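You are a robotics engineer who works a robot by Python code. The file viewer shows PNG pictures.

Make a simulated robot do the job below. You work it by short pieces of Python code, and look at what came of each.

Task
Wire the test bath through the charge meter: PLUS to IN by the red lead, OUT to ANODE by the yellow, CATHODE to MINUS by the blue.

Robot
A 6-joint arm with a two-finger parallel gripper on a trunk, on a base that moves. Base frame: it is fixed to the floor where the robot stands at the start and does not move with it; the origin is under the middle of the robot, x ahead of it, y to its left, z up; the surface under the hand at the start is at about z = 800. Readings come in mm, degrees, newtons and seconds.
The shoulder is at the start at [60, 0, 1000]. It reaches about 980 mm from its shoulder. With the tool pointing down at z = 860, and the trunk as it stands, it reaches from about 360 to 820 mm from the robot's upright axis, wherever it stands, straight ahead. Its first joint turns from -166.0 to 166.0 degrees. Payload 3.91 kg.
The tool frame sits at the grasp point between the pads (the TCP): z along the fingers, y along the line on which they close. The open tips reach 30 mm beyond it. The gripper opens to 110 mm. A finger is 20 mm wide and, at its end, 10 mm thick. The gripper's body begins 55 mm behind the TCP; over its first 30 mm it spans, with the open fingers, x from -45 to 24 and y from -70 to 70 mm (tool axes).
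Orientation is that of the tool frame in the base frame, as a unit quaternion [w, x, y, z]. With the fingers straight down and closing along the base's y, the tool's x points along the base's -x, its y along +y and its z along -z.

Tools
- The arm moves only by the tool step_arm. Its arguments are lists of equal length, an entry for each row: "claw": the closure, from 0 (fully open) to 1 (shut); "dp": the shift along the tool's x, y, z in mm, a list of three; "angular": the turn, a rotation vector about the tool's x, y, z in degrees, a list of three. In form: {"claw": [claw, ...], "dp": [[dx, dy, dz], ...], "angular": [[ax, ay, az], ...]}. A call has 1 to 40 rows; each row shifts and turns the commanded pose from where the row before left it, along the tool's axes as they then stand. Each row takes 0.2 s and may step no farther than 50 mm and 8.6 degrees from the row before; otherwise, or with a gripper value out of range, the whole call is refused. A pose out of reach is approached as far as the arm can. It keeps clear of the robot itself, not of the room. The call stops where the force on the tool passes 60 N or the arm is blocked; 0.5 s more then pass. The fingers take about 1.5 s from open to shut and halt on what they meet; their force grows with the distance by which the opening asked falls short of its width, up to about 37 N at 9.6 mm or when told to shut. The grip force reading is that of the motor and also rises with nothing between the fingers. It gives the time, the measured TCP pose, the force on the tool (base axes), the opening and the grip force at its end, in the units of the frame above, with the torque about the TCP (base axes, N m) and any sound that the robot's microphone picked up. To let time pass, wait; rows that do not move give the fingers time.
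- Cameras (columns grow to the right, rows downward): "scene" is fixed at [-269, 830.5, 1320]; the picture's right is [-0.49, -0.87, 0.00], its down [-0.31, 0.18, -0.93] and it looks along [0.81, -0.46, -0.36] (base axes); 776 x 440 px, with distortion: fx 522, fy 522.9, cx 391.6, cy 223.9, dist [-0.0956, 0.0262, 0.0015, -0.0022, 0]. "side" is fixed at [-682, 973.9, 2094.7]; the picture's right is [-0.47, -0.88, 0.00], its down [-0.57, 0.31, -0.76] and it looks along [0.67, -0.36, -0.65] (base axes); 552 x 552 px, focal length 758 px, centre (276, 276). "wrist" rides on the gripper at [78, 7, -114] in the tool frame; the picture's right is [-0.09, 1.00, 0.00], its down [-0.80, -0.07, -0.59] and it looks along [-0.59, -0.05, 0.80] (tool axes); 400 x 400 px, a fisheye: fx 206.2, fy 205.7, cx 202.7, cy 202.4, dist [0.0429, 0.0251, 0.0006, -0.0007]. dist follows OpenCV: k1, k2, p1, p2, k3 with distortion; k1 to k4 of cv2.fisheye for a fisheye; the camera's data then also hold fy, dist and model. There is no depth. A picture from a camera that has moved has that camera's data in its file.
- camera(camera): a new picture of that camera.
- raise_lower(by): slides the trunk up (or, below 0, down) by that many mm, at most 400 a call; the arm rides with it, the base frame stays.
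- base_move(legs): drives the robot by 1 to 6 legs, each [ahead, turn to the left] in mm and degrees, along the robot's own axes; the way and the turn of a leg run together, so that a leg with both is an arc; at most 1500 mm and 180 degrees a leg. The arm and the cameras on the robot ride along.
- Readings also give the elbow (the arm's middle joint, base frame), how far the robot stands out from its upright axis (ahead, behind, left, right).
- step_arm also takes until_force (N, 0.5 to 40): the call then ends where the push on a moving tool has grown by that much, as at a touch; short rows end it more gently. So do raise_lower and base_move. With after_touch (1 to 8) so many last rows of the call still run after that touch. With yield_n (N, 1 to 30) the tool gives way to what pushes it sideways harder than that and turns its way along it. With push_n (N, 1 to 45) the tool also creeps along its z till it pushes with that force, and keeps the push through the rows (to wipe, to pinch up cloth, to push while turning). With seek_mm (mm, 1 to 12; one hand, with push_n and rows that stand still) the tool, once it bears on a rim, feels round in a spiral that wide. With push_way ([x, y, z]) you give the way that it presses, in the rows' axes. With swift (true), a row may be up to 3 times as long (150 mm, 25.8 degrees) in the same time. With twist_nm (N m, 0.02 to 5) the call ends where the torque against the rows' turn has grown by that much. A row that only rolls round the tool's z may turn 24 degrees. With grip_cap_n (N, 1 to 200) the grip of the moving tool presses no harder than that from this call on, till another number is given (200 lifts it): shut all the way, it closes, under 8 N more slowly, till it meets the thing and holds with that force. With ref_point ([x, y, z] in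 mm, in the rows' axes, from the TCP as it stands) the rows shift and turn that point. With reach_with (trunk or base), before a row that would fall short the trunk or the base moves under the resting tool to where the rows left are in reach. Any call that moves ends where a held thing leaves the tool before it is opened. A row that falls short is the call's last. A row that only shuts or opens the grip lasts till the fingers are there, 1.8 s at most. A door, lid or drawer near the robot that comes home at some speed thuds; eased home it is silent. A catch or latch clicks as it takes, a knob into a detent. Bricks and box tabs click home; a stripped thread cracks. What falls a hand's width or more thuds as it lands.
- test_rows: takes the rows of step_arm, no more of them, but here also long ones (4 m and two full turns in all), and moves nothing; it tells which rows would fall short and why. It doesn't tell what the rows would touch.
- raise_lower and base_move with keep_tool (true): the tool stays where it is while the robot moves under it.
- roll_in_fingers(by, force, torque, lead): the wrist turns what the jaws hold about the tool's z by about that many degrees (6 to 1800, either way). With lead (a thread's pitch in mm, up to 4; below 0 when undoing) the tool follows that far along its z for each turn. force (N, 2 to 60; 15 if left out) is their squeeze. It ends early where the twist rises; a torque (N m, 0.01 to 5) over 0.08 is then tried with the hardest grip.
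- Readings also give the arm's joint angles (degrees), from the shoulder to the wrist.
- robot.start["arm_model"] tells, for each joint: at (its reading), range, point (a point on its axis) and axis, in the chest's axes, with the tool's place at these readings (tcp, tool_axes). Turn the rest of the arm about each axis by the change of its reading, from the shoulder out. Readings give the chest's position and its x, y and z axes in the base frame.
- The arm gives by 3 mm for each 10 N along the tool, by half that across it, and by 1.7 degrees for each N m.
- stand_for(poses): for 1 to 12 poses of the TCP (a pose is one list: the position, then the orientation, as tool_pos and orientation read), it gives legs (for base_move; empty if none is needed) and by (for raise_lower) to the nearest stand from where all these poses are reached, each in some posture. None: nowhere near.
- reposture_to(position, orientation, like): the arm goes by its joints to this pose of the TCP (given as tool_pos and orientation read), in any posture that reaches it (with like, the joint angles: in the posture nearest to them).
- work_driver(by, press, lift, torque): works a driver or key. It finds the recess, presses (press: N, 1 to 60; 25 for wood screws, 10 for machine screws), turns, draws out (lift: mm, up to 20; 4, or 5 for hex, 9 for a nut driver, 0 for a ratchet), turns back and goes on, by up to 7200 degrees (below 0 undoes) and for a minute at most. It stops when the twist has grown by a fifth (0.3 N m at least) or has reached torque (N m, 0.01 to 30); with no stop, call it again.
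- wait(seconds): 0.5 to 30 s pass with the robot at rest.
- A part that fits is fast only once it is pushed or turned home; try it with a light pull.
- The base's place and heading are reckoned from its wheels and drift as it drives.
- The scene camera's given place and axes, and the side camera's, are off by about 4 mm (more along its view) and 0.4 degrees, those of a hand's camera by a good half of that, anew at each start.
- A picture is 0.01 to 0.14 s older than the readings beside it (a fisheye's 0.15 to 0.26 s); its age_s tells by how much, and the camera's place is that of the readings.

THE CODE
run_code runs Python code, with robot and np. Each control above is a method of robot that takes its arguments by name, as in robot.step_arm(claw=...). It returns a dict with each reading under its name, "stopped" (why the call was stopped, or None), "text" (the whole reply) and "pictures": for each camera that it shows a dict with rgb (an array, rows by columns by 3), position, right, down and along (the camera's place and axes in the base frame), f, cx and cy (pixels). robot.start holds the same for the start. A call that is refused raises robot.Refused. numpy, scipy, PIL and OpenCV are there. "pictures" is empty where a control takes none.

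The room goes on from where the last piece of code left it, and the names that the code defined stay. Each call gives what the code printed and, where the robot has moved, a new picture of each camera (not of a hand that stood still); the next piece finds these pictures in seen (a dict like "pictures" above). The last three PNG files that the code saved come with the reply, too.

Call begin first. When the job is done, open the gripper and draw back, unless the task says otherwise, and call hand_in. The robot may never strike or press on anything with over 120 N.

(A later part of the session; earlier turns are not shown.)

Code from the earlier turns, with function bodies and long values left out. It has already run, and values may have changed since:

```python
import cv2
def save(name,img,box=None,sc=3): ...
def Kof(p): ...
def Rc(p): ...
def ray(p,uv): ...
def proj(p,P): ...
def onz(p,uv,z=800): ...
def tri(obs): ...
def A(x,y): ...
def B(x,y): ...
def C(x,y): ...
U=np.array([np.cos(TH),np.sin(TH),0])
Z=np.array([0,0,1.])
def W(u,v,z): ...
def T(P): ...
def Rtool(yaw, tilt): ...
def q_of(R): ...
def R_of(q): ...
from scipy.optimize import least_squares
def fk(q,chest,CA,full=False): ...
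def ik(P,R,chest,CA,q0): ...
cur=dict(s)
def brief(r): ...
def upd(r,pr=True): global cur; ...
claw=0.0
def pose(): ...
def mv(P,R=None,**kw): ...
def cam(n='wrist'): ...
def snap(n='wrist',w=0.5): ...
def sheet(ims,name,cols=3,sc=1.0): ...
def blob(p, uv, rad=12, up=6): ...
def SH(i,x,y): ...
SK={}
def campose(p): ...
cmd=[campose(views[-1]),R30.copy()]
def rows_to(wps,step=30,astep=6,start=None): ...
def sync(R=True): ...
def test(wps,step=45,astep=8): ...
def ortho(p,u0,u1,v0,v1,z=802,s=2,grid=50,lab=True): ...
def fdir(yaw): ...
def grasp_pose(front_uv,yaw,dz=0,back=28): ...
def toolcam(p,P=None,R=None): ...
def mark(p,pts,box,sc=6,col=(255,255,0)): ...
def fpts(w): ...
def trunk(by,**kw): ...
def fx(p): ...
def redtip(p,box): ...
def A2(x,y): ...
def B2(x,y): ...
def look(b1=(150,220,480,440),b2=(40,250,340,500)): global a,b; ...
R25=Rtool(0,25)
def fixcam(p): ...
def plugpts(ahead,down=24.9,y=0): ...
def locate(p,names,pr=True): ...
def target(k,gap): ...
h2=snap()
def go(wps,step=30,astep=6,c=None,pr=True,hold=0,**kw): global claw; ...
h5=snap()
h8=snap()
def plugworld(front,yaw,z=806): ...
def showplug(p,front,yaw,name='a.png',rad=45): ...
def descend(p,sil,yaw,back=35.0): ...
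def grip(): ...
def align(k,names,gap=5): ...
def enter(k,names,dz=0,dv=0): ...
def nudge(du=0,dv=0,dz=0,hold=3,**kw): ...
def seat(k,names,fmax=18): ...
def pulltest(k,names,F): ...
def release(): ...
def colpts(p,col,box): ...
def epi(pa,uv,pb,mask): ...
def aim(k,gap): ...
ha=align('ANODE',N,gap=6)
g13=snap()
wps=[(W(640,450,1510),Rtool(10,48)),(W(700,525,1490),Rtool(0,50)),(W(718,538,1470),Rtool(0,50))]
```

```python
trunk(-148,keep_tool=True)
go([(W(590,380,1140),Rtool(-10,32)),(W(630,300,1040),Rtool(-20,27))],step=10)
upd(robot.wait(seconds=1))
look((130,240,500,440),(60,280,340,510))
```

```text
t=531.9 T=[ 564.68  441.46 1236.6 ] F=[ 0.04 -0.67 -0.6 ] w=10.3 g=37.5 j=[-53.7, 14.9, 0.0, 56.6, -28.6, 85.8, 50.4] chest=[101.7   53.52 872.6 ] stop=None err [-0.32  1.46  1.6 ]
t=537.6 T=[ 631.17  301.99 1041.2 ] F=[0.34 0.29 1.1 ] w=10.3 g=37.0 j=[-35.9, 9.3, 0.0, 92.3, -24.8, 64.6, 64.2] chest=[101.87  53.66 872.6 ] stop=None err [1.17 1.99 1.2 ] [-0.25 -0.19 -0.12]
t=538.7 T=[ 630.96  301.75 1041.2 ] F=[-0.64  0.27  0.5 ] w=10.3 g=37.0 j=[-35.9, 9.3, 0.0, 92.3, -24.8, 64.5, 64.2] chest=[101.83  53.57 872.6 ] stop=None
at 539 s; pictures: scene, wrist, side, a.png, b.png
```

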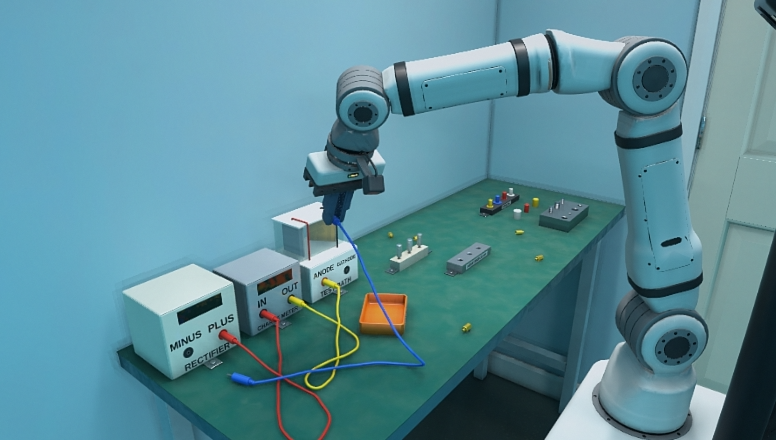

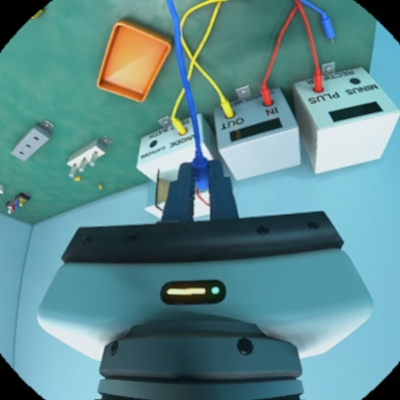

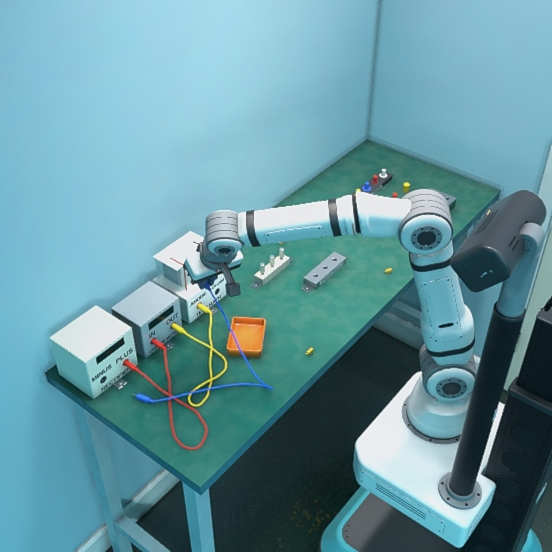

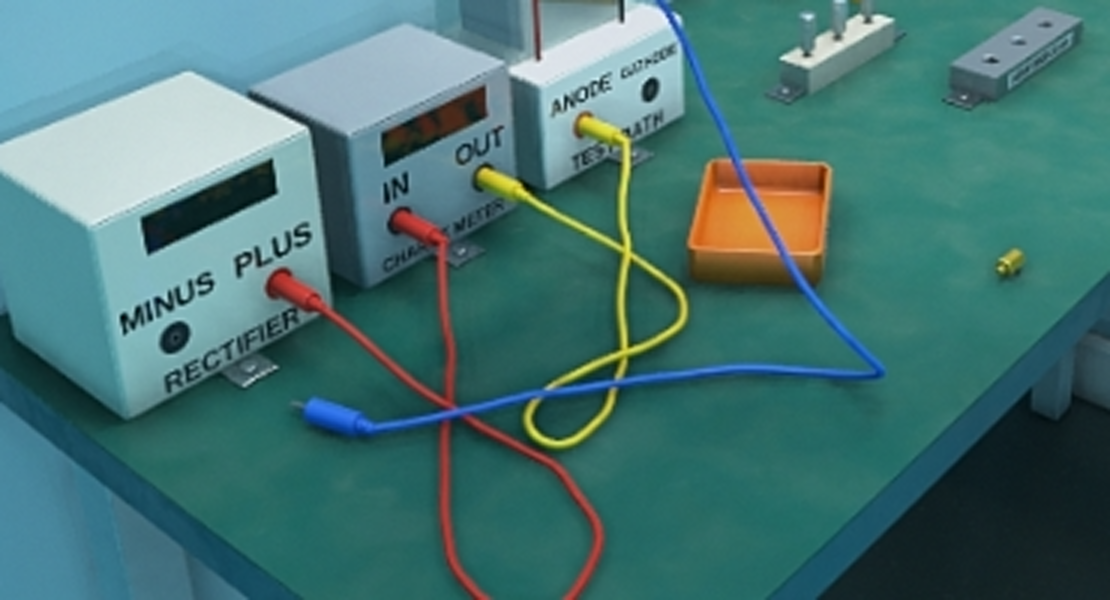

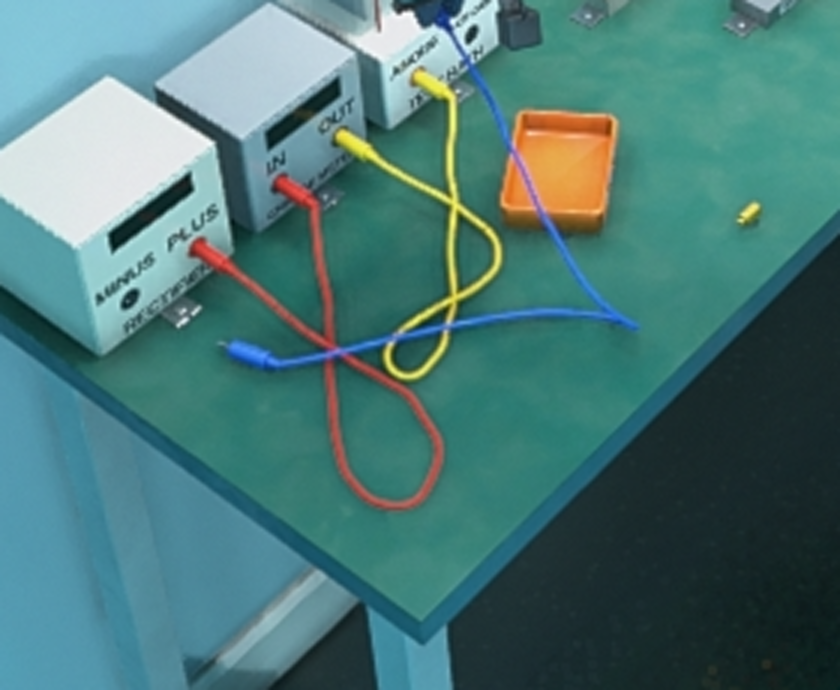

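```python
go([(W(675,230,980),Rtool(-20,25)),(W(685,180,925),Rtool(-15,25))],step=8)
upd(robot.wait(seconds=1))
look((130,240,500,440),(60,280,340,510))
```

```text
t=543.6 T=[685.79 181.9  926.9 ] F=[-0.04 -0.09  1.6 ] w=10.3 g=36.6 j=[-18.5, 12.1, 0.0, 106.5, -20.5, 41.8, 46.9] chest=[101.79  53.48 872.6 ] stop=None err [0.79 1.9  1.9 ] [-0.28 -0.26  0.19]
t=544.6 T=[685.78 182.12 927.1 ] F=[-0.51 -0.44 -0.3 ] w=10.3 g=36.8 j=[-18.5, 12.1, 0.0, 106.5, -20.5, 41.8, 47.0] chest=[101.83  53.57 872.6 ] stop=None
at 545 s; pictures: scene, wrist, side, a.png, b.png
```

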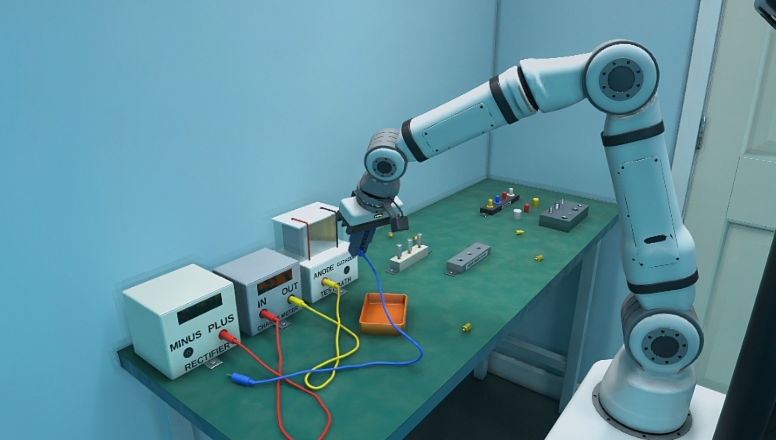

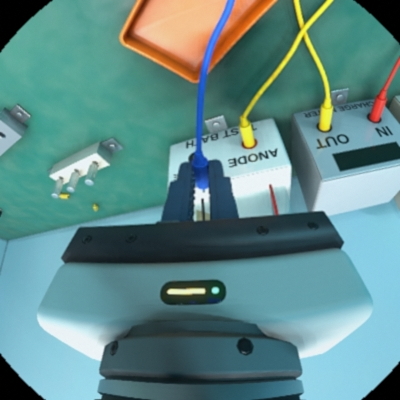

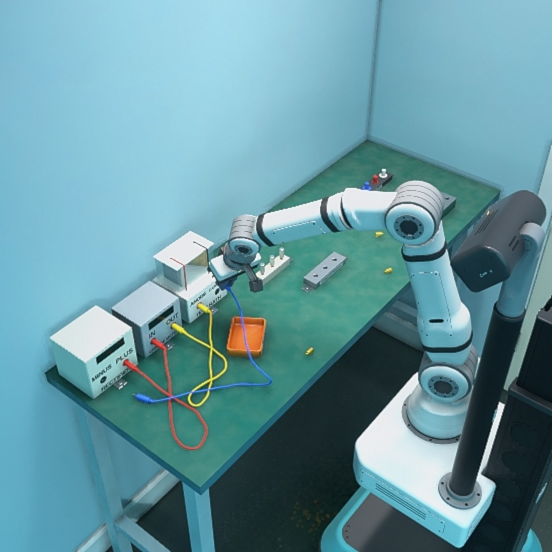

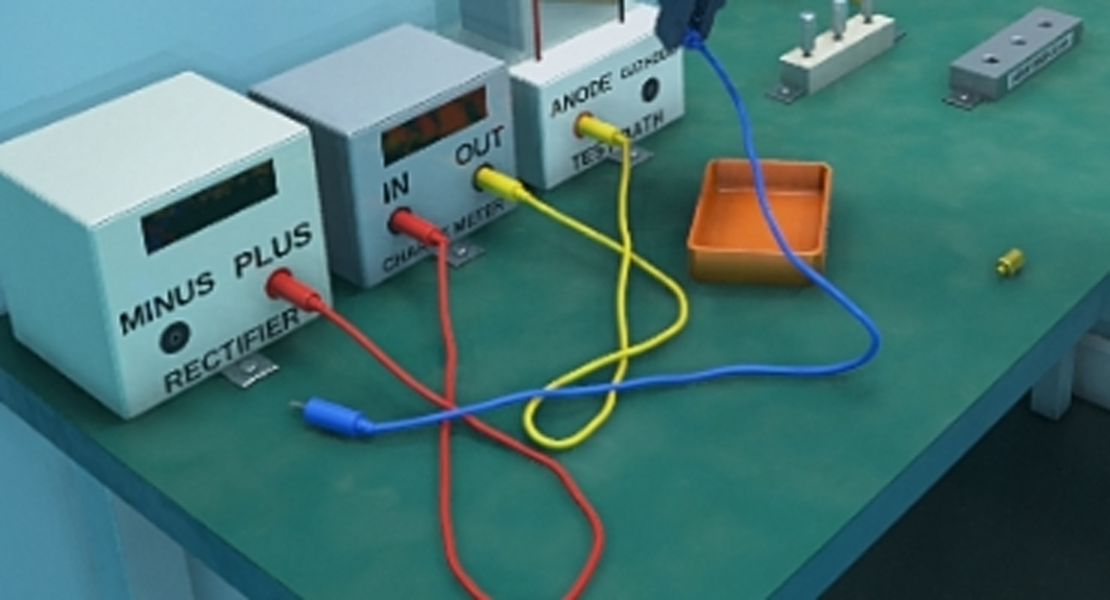

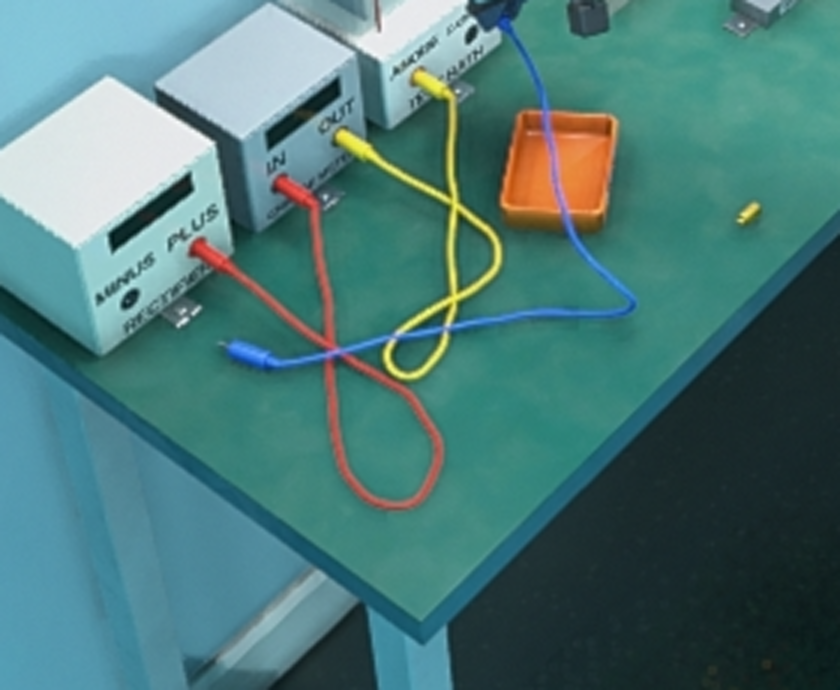

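```python
from scipy import ndimage as ndi
def hole(p,uv,up=8,rad=6):
    x0,y0=int(round(uv[0]))-rad,int(round(uv[1]))-rad
    g=cv2.resize(p['rgb'][y0:y0+2*rad+1,x0:x0+2*rad+1,1].astype(np.float32),None,fx=up,fy=up,interpolation=cv2.INTER_CUBIC)
    yy,xx=np.mgrid[-4*up:4*up+1,-4*up:4*up+1]/up; rr=np.hypot(xx,yy/0.87)
    ring=np.exp(-((rr-2.5)/0.5)**2)*(yy>-1.2); cen=np.exp(-(rr/0.9)**2)
    k=ring/ring.sum()-cen/cen.sum()
    r=ndi.correlate(g,k,mode='nearest'); c=g.shape[0]//2; w=int(2.5*up)
    sub=r[c-w:c+w,c-w:c+w]; j,i=np.unravel_index(sub.argmax(),sub.shape)
    return np.array([x0+(c-w+i+.5)/up-.5,y0+(c-w+j+.5)/up-.5])
def locate_h(p,k,pr=True):
    q=fixcam(p); uv=proj(q,SK[k]); c=hole(p,uv)
    def f(x): return np.r_[(proj(toolcam(p,q['Pf']+x,q['Rf']),SK[k])-c)/0.3,x/0.8]
    r=least_squares(f,np.zeros(3)); P=q['Pf']+r.x
    if pr: print('hole',c,'pred',uv,'fused',T(q['Pf']),'by hole',T(P))
    return P
for p,k,n in [(h5,'PLUS',['MINUS','IN','OUT']),(h2,'PLUS',['MINUS','IN','OUT']),(ha,'ANODE',['CATH'])]:
    print(k,T(locate_h(p,k)-locate(p,n,False)))
go([(W(688,160,885),R25),(aim('CATH',14),R25)],step=6)
h=snap(); Pv=locate_h(h,'CATH')
go([(cmd[0]+aim('CATH',7)-Pv,None)],step=4,hold=2)
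hb=snap(); Pv=locate_h(hb,'CATH'); print('to go',T(aim('CATH',7)-Pv))
sheet([g['rgb'][140:215,175:230] for g in(ha,g13,hb)],'a.png',3,10)
```

```text
hole [204.19 193.69] pred [203.6  193.76] fused [701.31 462.62 861.55] by hole [701.3  462.13 861.58]
PLUS [-0.03 -0.36 -0.16]
hole [204.94 195.31] pred [204.16 196.37] fused [703.65 462.05 857.39] by hole [704.05 461.35 858.11]
PLUS [-0.18 -0.48  0.17]
hole [203.81 194.94] pred [204.16 195.87] fused [699.   221.82 861.77] by hole [699.43 222.06 862.46]
ANODE [ 0.09  0.44 -0.03]
t=547.4 T=[694.32 157.2  861.5 ] F=[-0.2  0.3  0. ] w=10.3 g=36.9 j=[-12.7, 15.2, 0.0, 113.1, -11.7, 27.4, 22.5] chest=[101.92  53.53 872.6 ] stop=None err [ 2.66  1.28 -1.13] [-0.17 -0.16  0.1 ]
hole [202.56 197.06] pred [202.81 198.09] fused [693.37 157.49 862.56] by hole [693.82 157.64 863.34]
t=548.8 T=[697.75 156.84 860.4 ] F=[-0.03 -0.32  0.4 ] w=10.3 g=36.7 j=[-12.5, 15.8, 0.0, 112.5, -11.4, 27.5, 22.0] chest=[101.92  53.53 872.6 ] stop=None err [ 1.24  2.62 -1.52] [-0.28 -0.18  0.12]
   >> ['mean force: [-0.1, 0.29, -0.04]']
hole [203.69 195.69] pred [204.37 196.85] fused [698.06 155.76 861.12] by hole [698.6  156.26 862.  ]
to go [ 0.07 -0.33  0.63]
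at 549 s; pictures: scene, wrist, side, a.png
```

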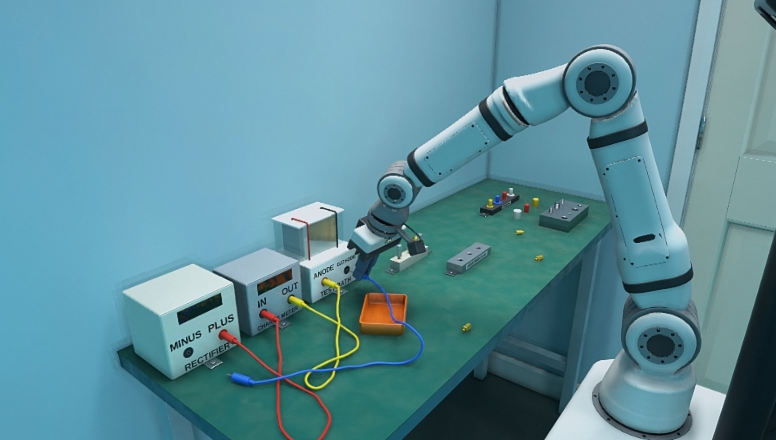

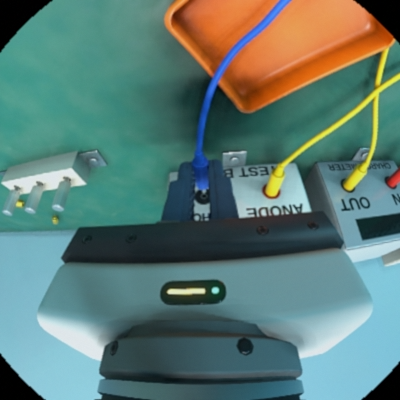

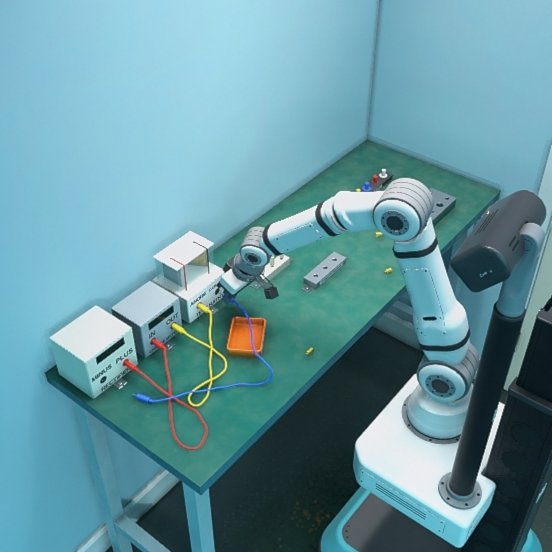

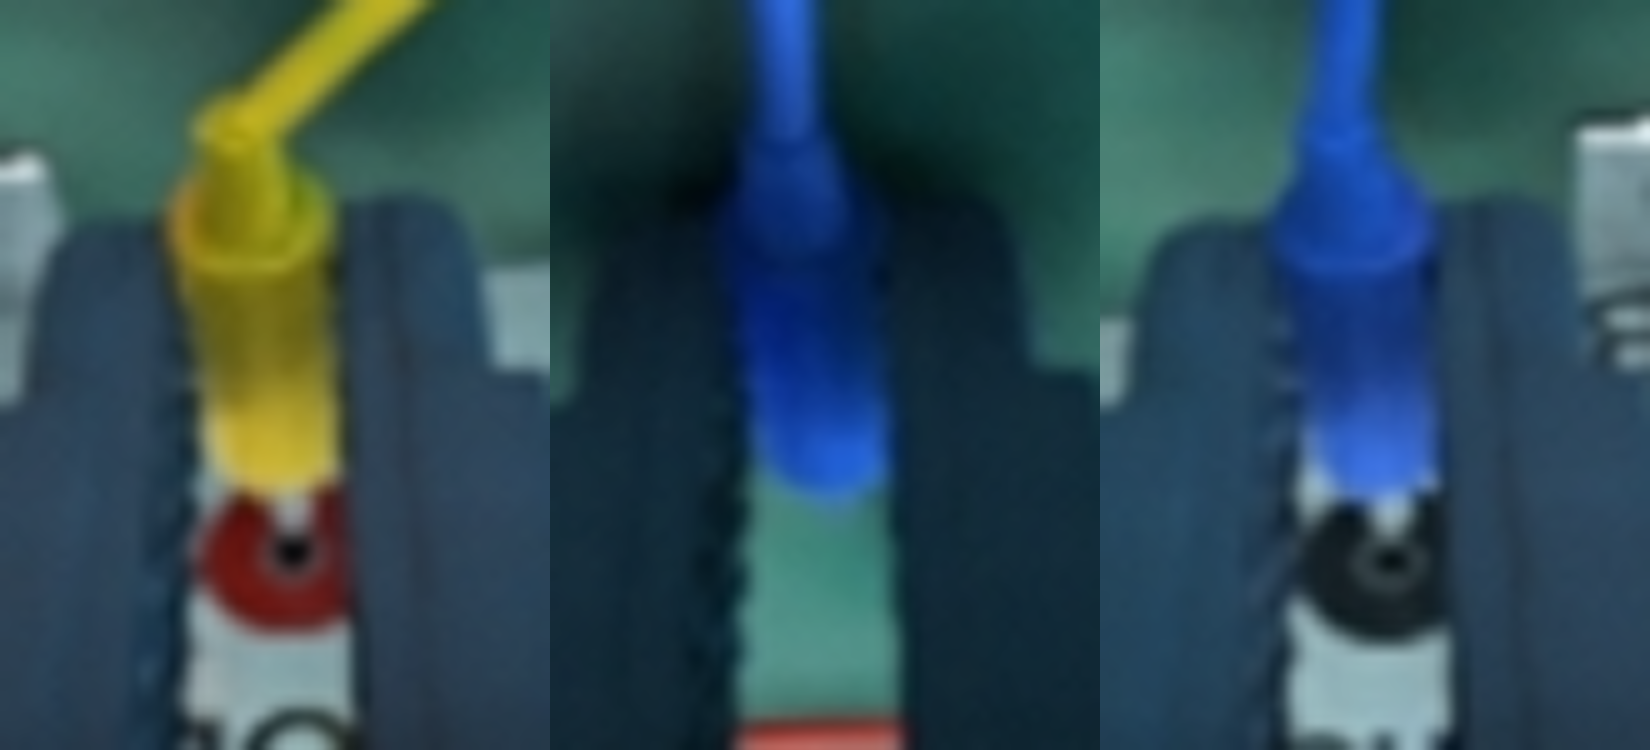

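```python
_locate=locate
def locate(p,names,pr=True):
    if names: return _locate(p,names,pr)
    P=fixcam(p)['Pf']
    if pr: print('fused',T(P))
    return P
N=[]
h=enter('CATH',N,dz=0.3,dv=-0.5)
dep=T(locate(h,N,False)-aim('CATH',0))[0]
if dep>3.5:
    hs,F=seat('CATH',N)
    sheet([g['rgb'][140:215,175:230] for g in(h8,h,hs)],'a.png',3,10)
else: save('a.png',h['rgb'],(165,130,245,215),9)
```

```text
t=552.8 T=[706.51 155.72 861.7 ] F=[-0.55  1.   -0.5 ] w=10.3 g=36.6 j=[-12.1, 16.8, 0.0, 110.6, -10.5, 28.5, 20.8] chest=[101.83  53.57 872.6 ] stop=stopped in row 12: the force on the tool changed by as much as was asked; the commanded pose now lies on the row's line, as far along as the tool got err [-10.     2.    -0.52] [-0.32  0.06  0.15]
   (synced)
t=553.3 T=[706.51 155.72 861.7 ] F=[-0.97  0.52 -0.2 ] w=10.3 g=37.1 j=[-12.1, 16.8, 0.0, 110.6, -10.5, 28.5, 20.8] chest=[101.83  53.57 872.6 ] stop=None [0.01 0.07 0.01]
fused [706.79 155.59 861.59]
depth past contact [ 1.12 -0.34 -1.05]
at 553 s; pictures: scene, wrist, side, a.png
```

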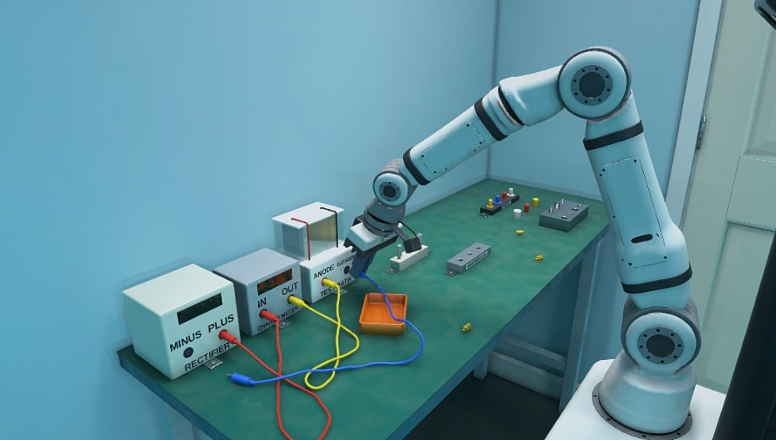

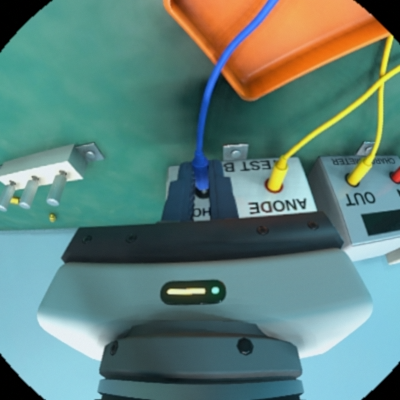

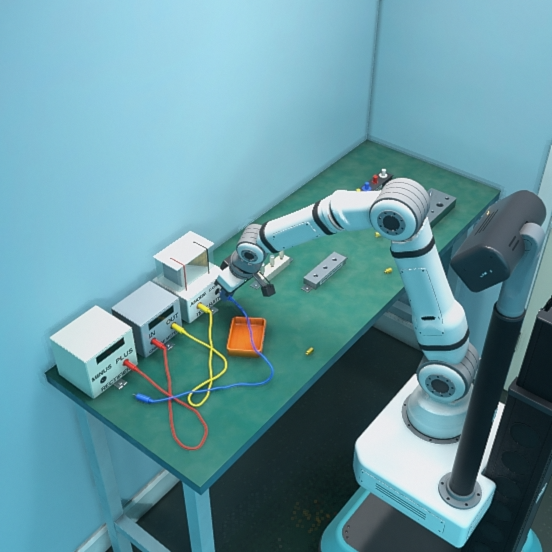

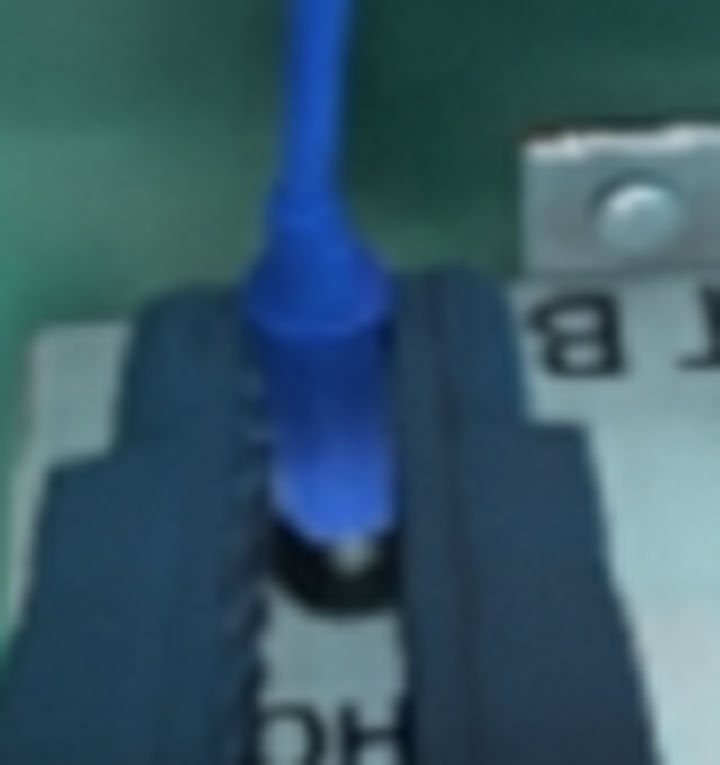

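```python
go([(cmd[0]-U*4,None)],hold=1)
go([(cmd[0]-Z*1.5,None)],hold=2)
hc=snap(); Pv=locate_h(hc,'CATH')
h=enter('CATH',N)
dep=T(locate(h,N,False)-aim('CATH',0))[0]
sheet([g['rgb'][140:215,175:230] for g in(hb,hc,h)],'a.png',3,10)
```

```text
t=553.9 T=[702.85 154.02 862.5 ] F=[0.04 0.09 0.4 ] w=10.3 g=36.8 j=[-12.2, 16.4, 0.0, 111.4, -10.8, 28.1, 21.2] chest=[101.7   53.52 872.7 ] stop=None err [ 0.34 -1.71  0.8 ] [-0.3   0.06  0.26]
t=554.5 T=[703.54 155.14 861.7 ] F=[-0.93 -0.91  1.3 ] w=10.3 g=37.2 j=[-12.2, 16.5, 0.0, 111.4, -10.9, 28.0, 21.2] chest=[101.83  53.57 872.6 ] stop=None err [ 1.03 -0.59  1.5 ] [-0.14 -0.14  0.23]
   >> ['mean force: [-0.16, -0.58, -0.1]']
hole [207.44 190.56] pred [204.87 192.98] fused [704.32 154.77 861.91] by hole [705.23 152.5  863.5 ]
t=558.0 T=[712.71 154.72 861.1 ] F=[ 2.29 -0.75  0.5 ] w=10.3 g=36.9 j=[-12.0, 17.6, 0.0, 109.9, -10.7, 28.2, 20.8] chest=[102.14  53.55 872.7 ] stop=stopped in row 12: the force on the tool changed by as much as was asked; the commanded pose now lies on the row's line, as far along as the tool got err [-9.8 -1.   0.9] [-0.17 -0.16  0.1 ]
   (synced)
t=558.5 T=[712.67 154.63 861.1 ] F=[ 1.95  1.02 -2.3 ] w=10.3 g=37.4 j=[-11.9, 17.5, 0.0, 109.9, -10.3, 28.2, 20.3] chest=[102.09  53.68 872.6 ] stop=None [0.03 0.02 0.05]
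fused [712.4  155.   860.92]
depth past contact [ 6.74 -0.93 -1.71]
at 559 s; pictures: scene, wrist, side, a.png
```

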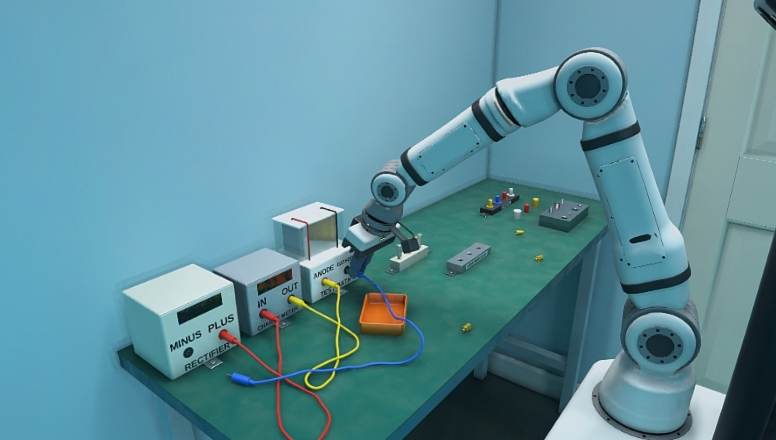

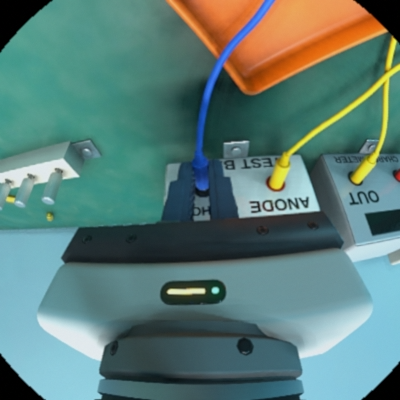

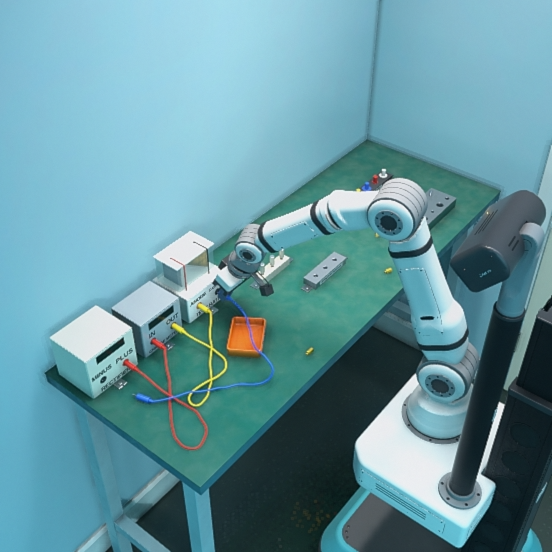

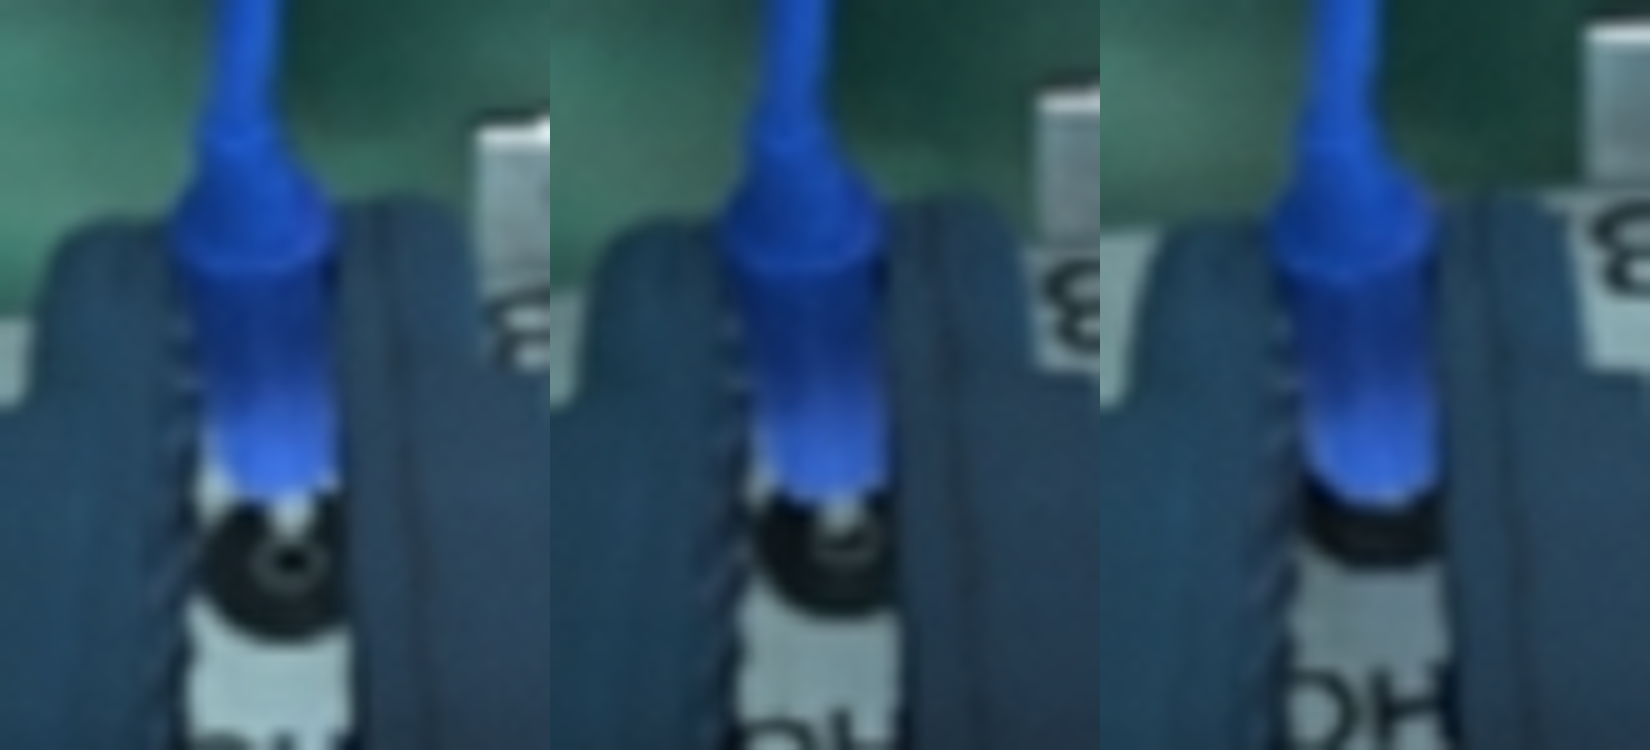

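```python
hs,F=seat('CATH',N)
sheet([g['rgb'][140:215,175:230] for g in(h8,h,hs)],'a.png',3,10)
```

```text
d=(1.5,0.1,-0.2) T=[712.8  154.68 861.2 ] F=[-0.2   0.34 -1.54] w=10.3  
   d=(1.5,0.0,-0.2) T=[712.88 155.63 859.9 ] F=[-3.32  0.6  -1.74] w=10.3  
   d=(1.5,0.1,-0.2) T=[712.97 155.59 861.4 ] F=[-5.13 -1.01  0.56] w=10.3  
   d=(1.5,-0.1,0.1) T=[715.19 155.95 861.7 ] F=[-7.54  0.01  0.85] w=10.3  
   d=(1.5,0.0,0.1) T=[716.42 155.53 861.1 ] F=[-9.69  1.12  0.42] w=10.3  
   d=(1.5,0.1,0.0) T=[715.5  155.93 860.7 ] F=[-12.1    0.02   0.13] w=10.3  
   d=(1.5,0.0,0.0) T=[719.1 155.7 860.7] F=[-9.12 -0.28 -0.2 ] w=10.3 ['heard: snap'] 
   d=(1.5,-0.0,-0.0) T=[720.82 155.41 861.8 ] F=[-9.03 -0.51 -0.12] w=10.3  
   d=(1.5,-0.1,-0.0) T=[720.92 155.37 861.9 ] F=[-12.58  -0.79  -0.22] w=10.3  
   d=(1.5,-0.1,-0.0) T=[721.01 155.33 861.9 ] F=[-16.21  -0.15   0.1 ] w=10.3  
   d=(1.5,-0.0,0.0) T=[721.1  155.29 862.  ] F=[-19.68   0.39   0.4 ] w=10.3  
fused [721.09 155.5  861.36]
depth past contact [15.43 -0.43 -1.28]
at 571 s; pictures: scene, wrist, side, a.png
```

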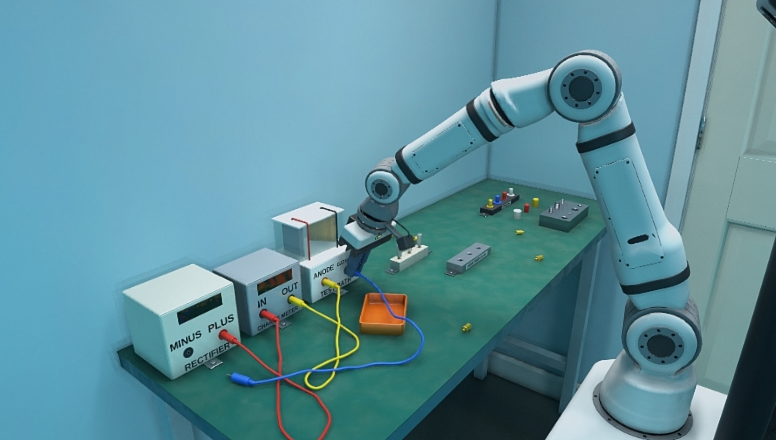

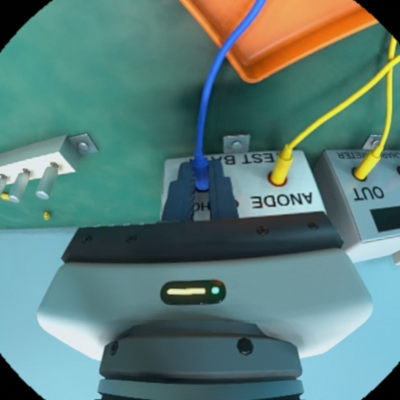

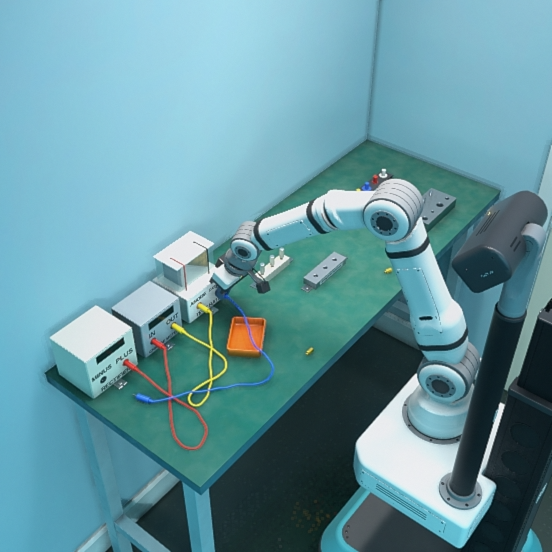

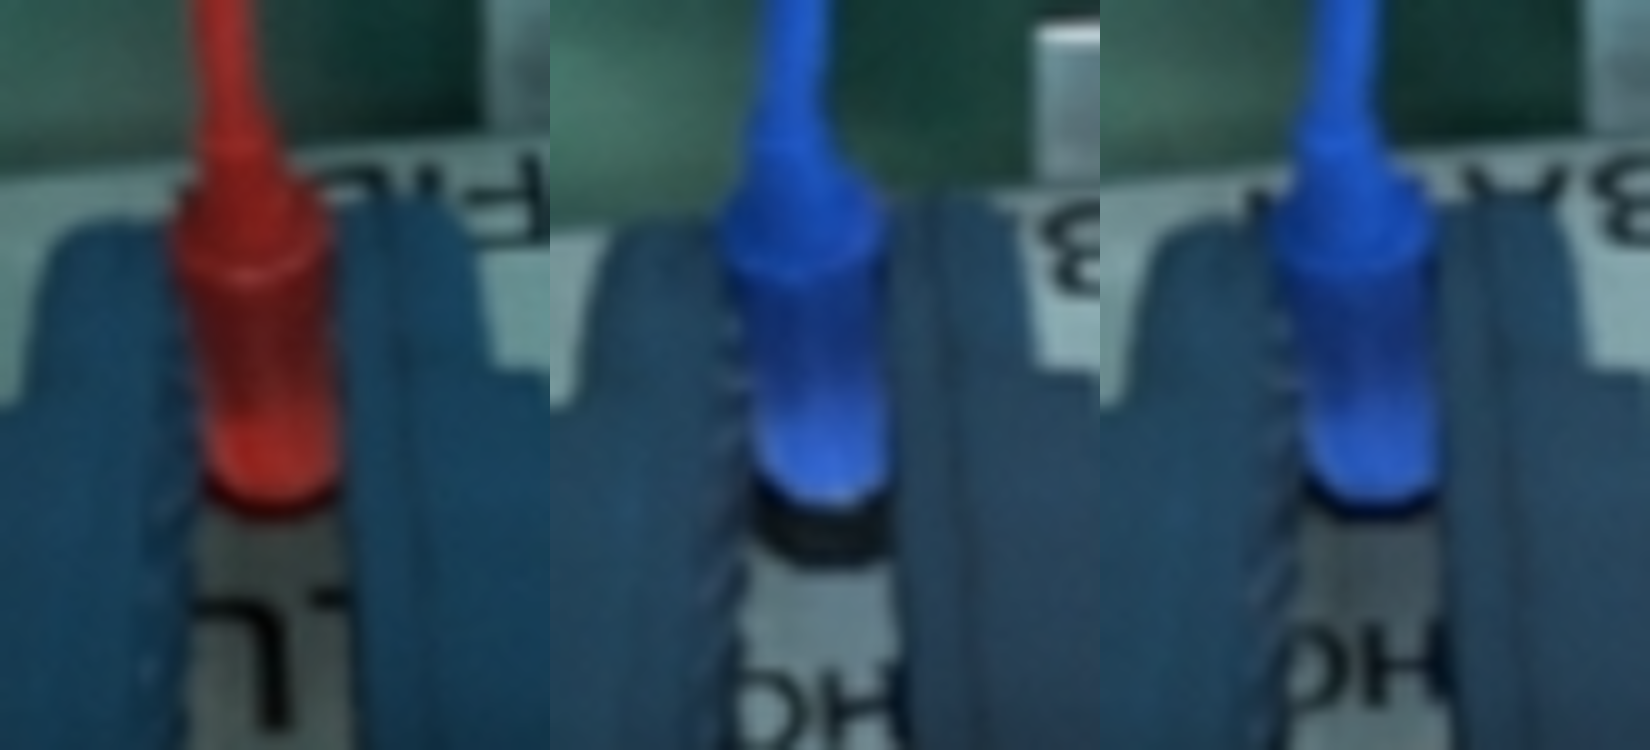

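```python
print('last:',brief(cur)); print('cmd',T(cmd[0]),'claw',claw)
upd(robot.wait(seconds=0.5))
```

```text
last: t=571.1 T=[721.1  155.29 862.  ] F=[-19.59   0.17   0.  ] w=10.3 g=37.1 j=[-11.6, 19.2, 0.0, 107.2, -9.2, 30.4, 19.0] chest=[100.41  52.54 872.6 ] stop=None
cmd [721.1  155.29 862.  ] claw 1.0
t=571.6 T=[721.1  155.29 862.  ] F=[-19.45   0.76   1.  ] w=10.3 g=36.9 j=[-11.6, 19.2, 0.0, 107.2, -9.2, 30.5, 19.0] chest=[100.41  52.54 872.6 ] stop=None
at 572 s; pictures: scene, wrist, side
```

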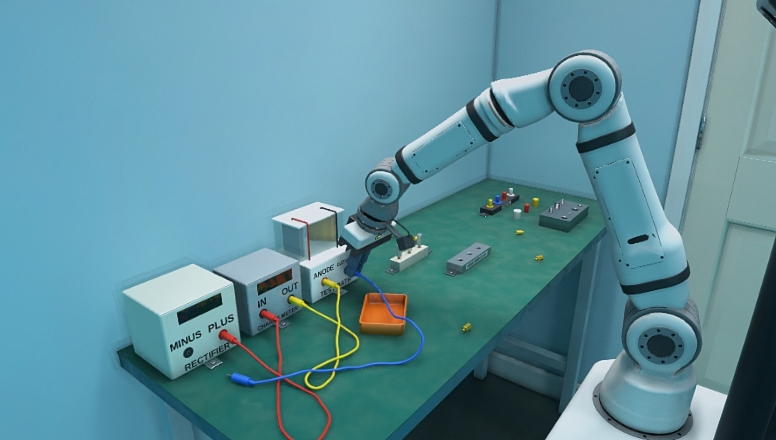

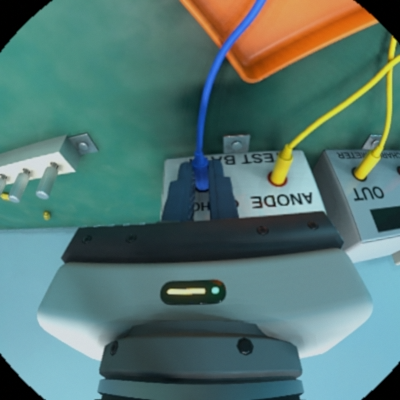

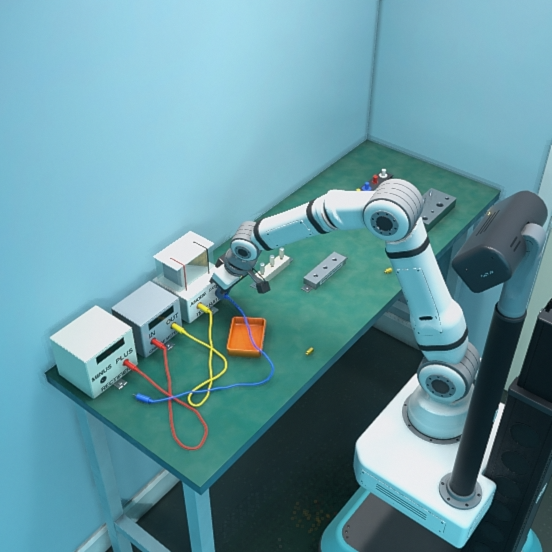

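```python
hp=pulltest('CATH',N,F)
sync(True)
h9,h10=release()
sheet([g['rgb'][130:215,165:245] for g in (hp,h9,h10)],'c.png',3,7)
sync(True)
go([(W(660,250,960),Rtool(0,20)),(W(630,480,945),Rtool(0,10))],step=30)
b3=snap()
save('a.png',ortho(fixcam(b3),540,760,380,600,z=806,s=4.5,grid=20),None,1)
```

```text
d=(-7.3,0.0,0.0) T=[720.78 155.31 861.6 ] F=[-3.87 -0.18 -0.98] w=10.3  
   d=(-0.8,0.0,0.0) T=[720.56 155.3  861.5 ] F=[-0.65 -0.13 -0.45] w=10.3  
   d=(-0.8,0.0,0.0) T=[720.56 155.3  861.5 ] F=[-0.64 -0.56  0.36] w=10.3  
   d=(-0.8,0.0,0.0) T=[720.47 155.34 861.3 ] F=[ 3.25 -0.62  0.64] w=10.3  
fused [720.16 155.28 861.01]
under pull: depth [14.5  -0.65 -1.63]
   d=(6.5,0.0,0.0) T=[720.92 155.37 862.  ] F=[-11.1   -0.14  -0.52] w=10.3  
   d=(-4.8,0.0,0.0) T=[720.71 155.13 861.6 ] F=[-1.82  1.4  -1.49] w=10.3  
   >> ['mean force: [-0.66, 0.38, -0.49]']
t=583.2 T=[696.04 156.15 904.2 ] F=[-0.12 -0.28  0.2 ] w=28.5 g=0.0 j=[-12.6, 12.5, 0.0, 109.4, -9.9, 33.8, 19.9] chest=[103.18  53.43 872.2 ] stop=None err [ 0.34  1.02 -2.4 ] [ 0.26 -0.3  -0.2 ]
t=586.5 T=[630.26 480.54 947.6 ] F=[-0.75 -0.23  0.1 ] w=28.5 g=0.1 j=[-44.4, 30.8, 0.0, 72.1, -7.5, 69.9, 47.1] chest=[103.36  53.35 872.3 ] stop=None err [0.26 0.54 2.6 ] [-0.26 -0.13  0.2 ]
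at 587 s; pictures: scene, wrist, side, c.png, a.png
```

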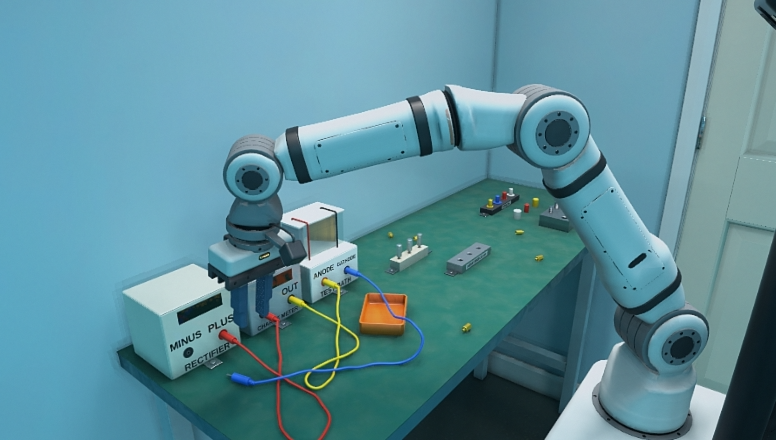

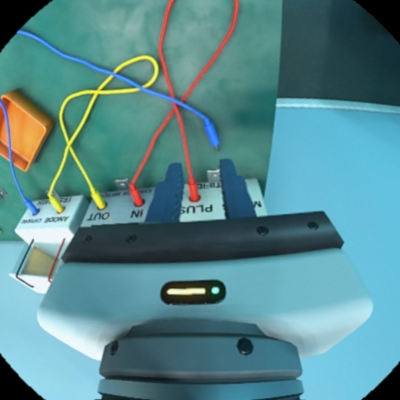

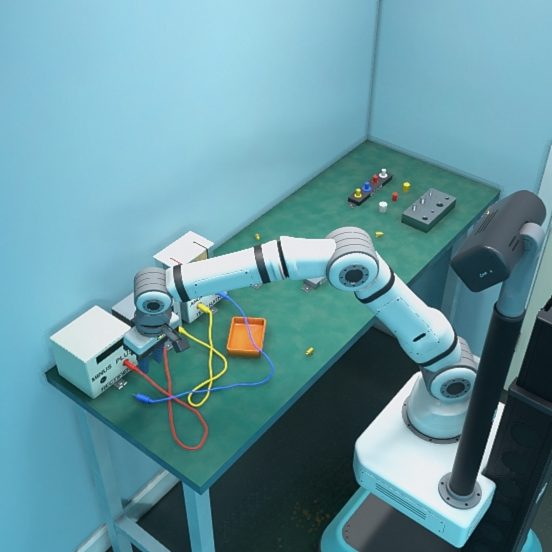

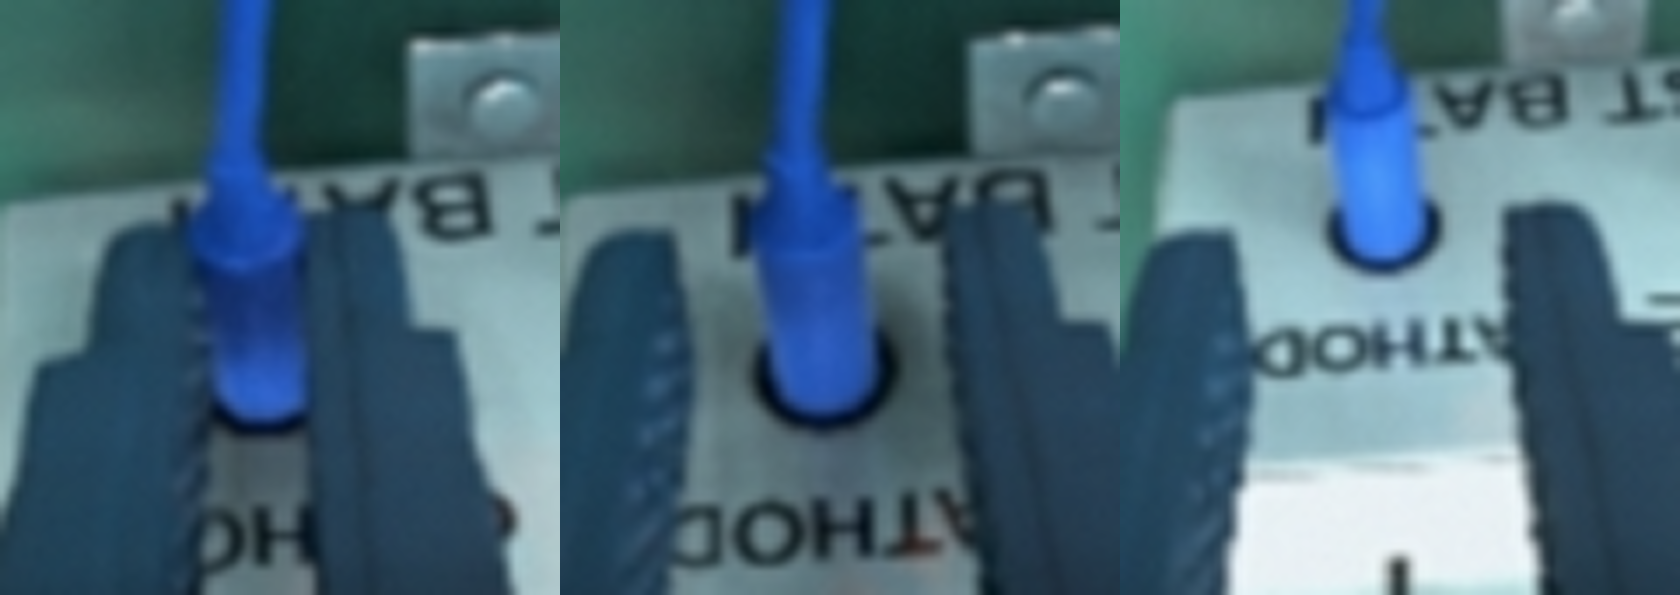

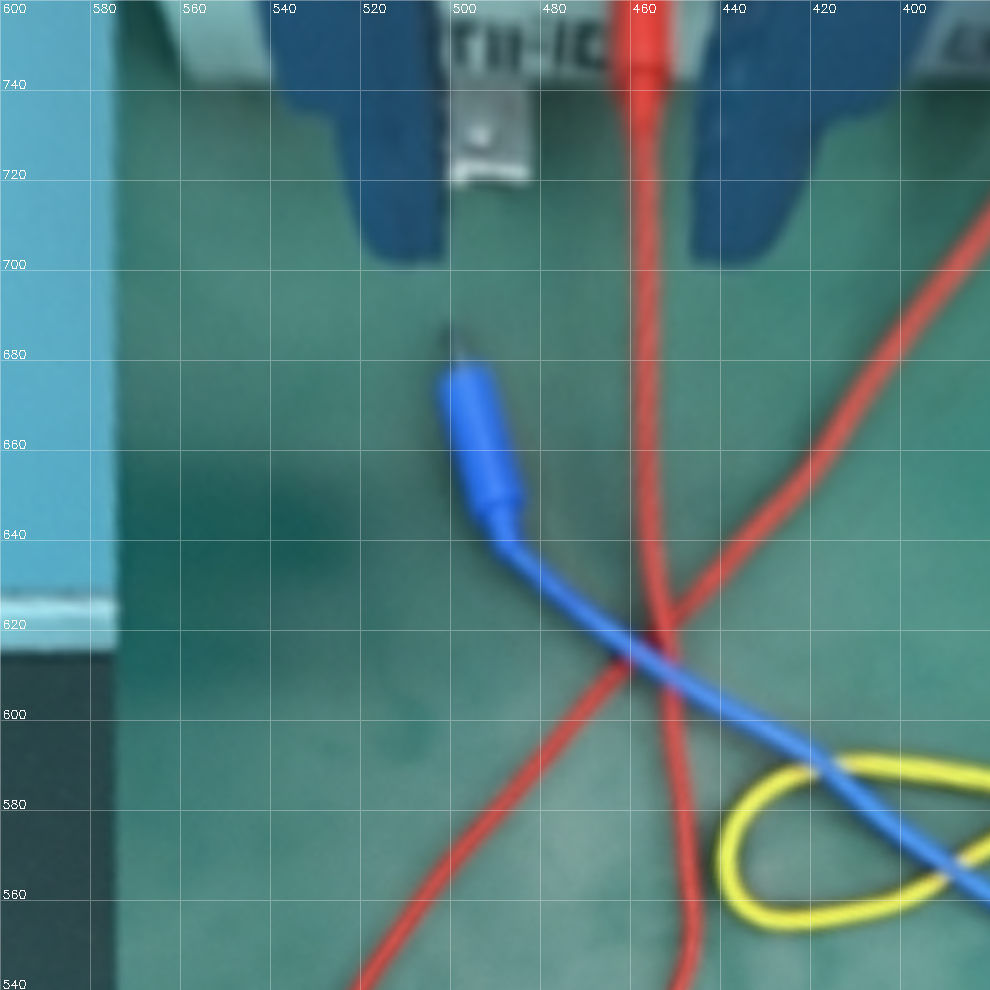

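```python
P,R=grasp_pose((676.5,496.7),14,35,back=28.5)
go([(P+Z*20,R),(P,R)],c=0.77,step=15,hold=2)
b4=snap(); showplug(b4,(676.5,496.7),14); print(brief(cur))
```

```text
t=588.9 T=[649.25 489.43 869.7 ] F=[ 0.29  0.42 -0.2 ] w=25.7 g=0.0 j=[-45.5, 30.4, 0.0, 87.9, -19.5, 41.7, 44.0] chest=[103.4   53.45 872.3 ] stop=None err [ 0.4  -0.38  2.6 ] [-0.08  0.13 -0.  ]
   >> ['mean force: [0.04, -0.34, -0.37]']
t=589.4 T=[649.15 489.47 870.1 ] F=[ 0.05  0.63 -0.2 ] w=25.7 g=0.0 j=[-45.5, 30.4, 0.0, 87.9, -19.4, 41.8, 44.0] chest=[103.4   53.45 872.2 ] stop=None
at 589 s; pictures: scene, wrist, side, a.png
```

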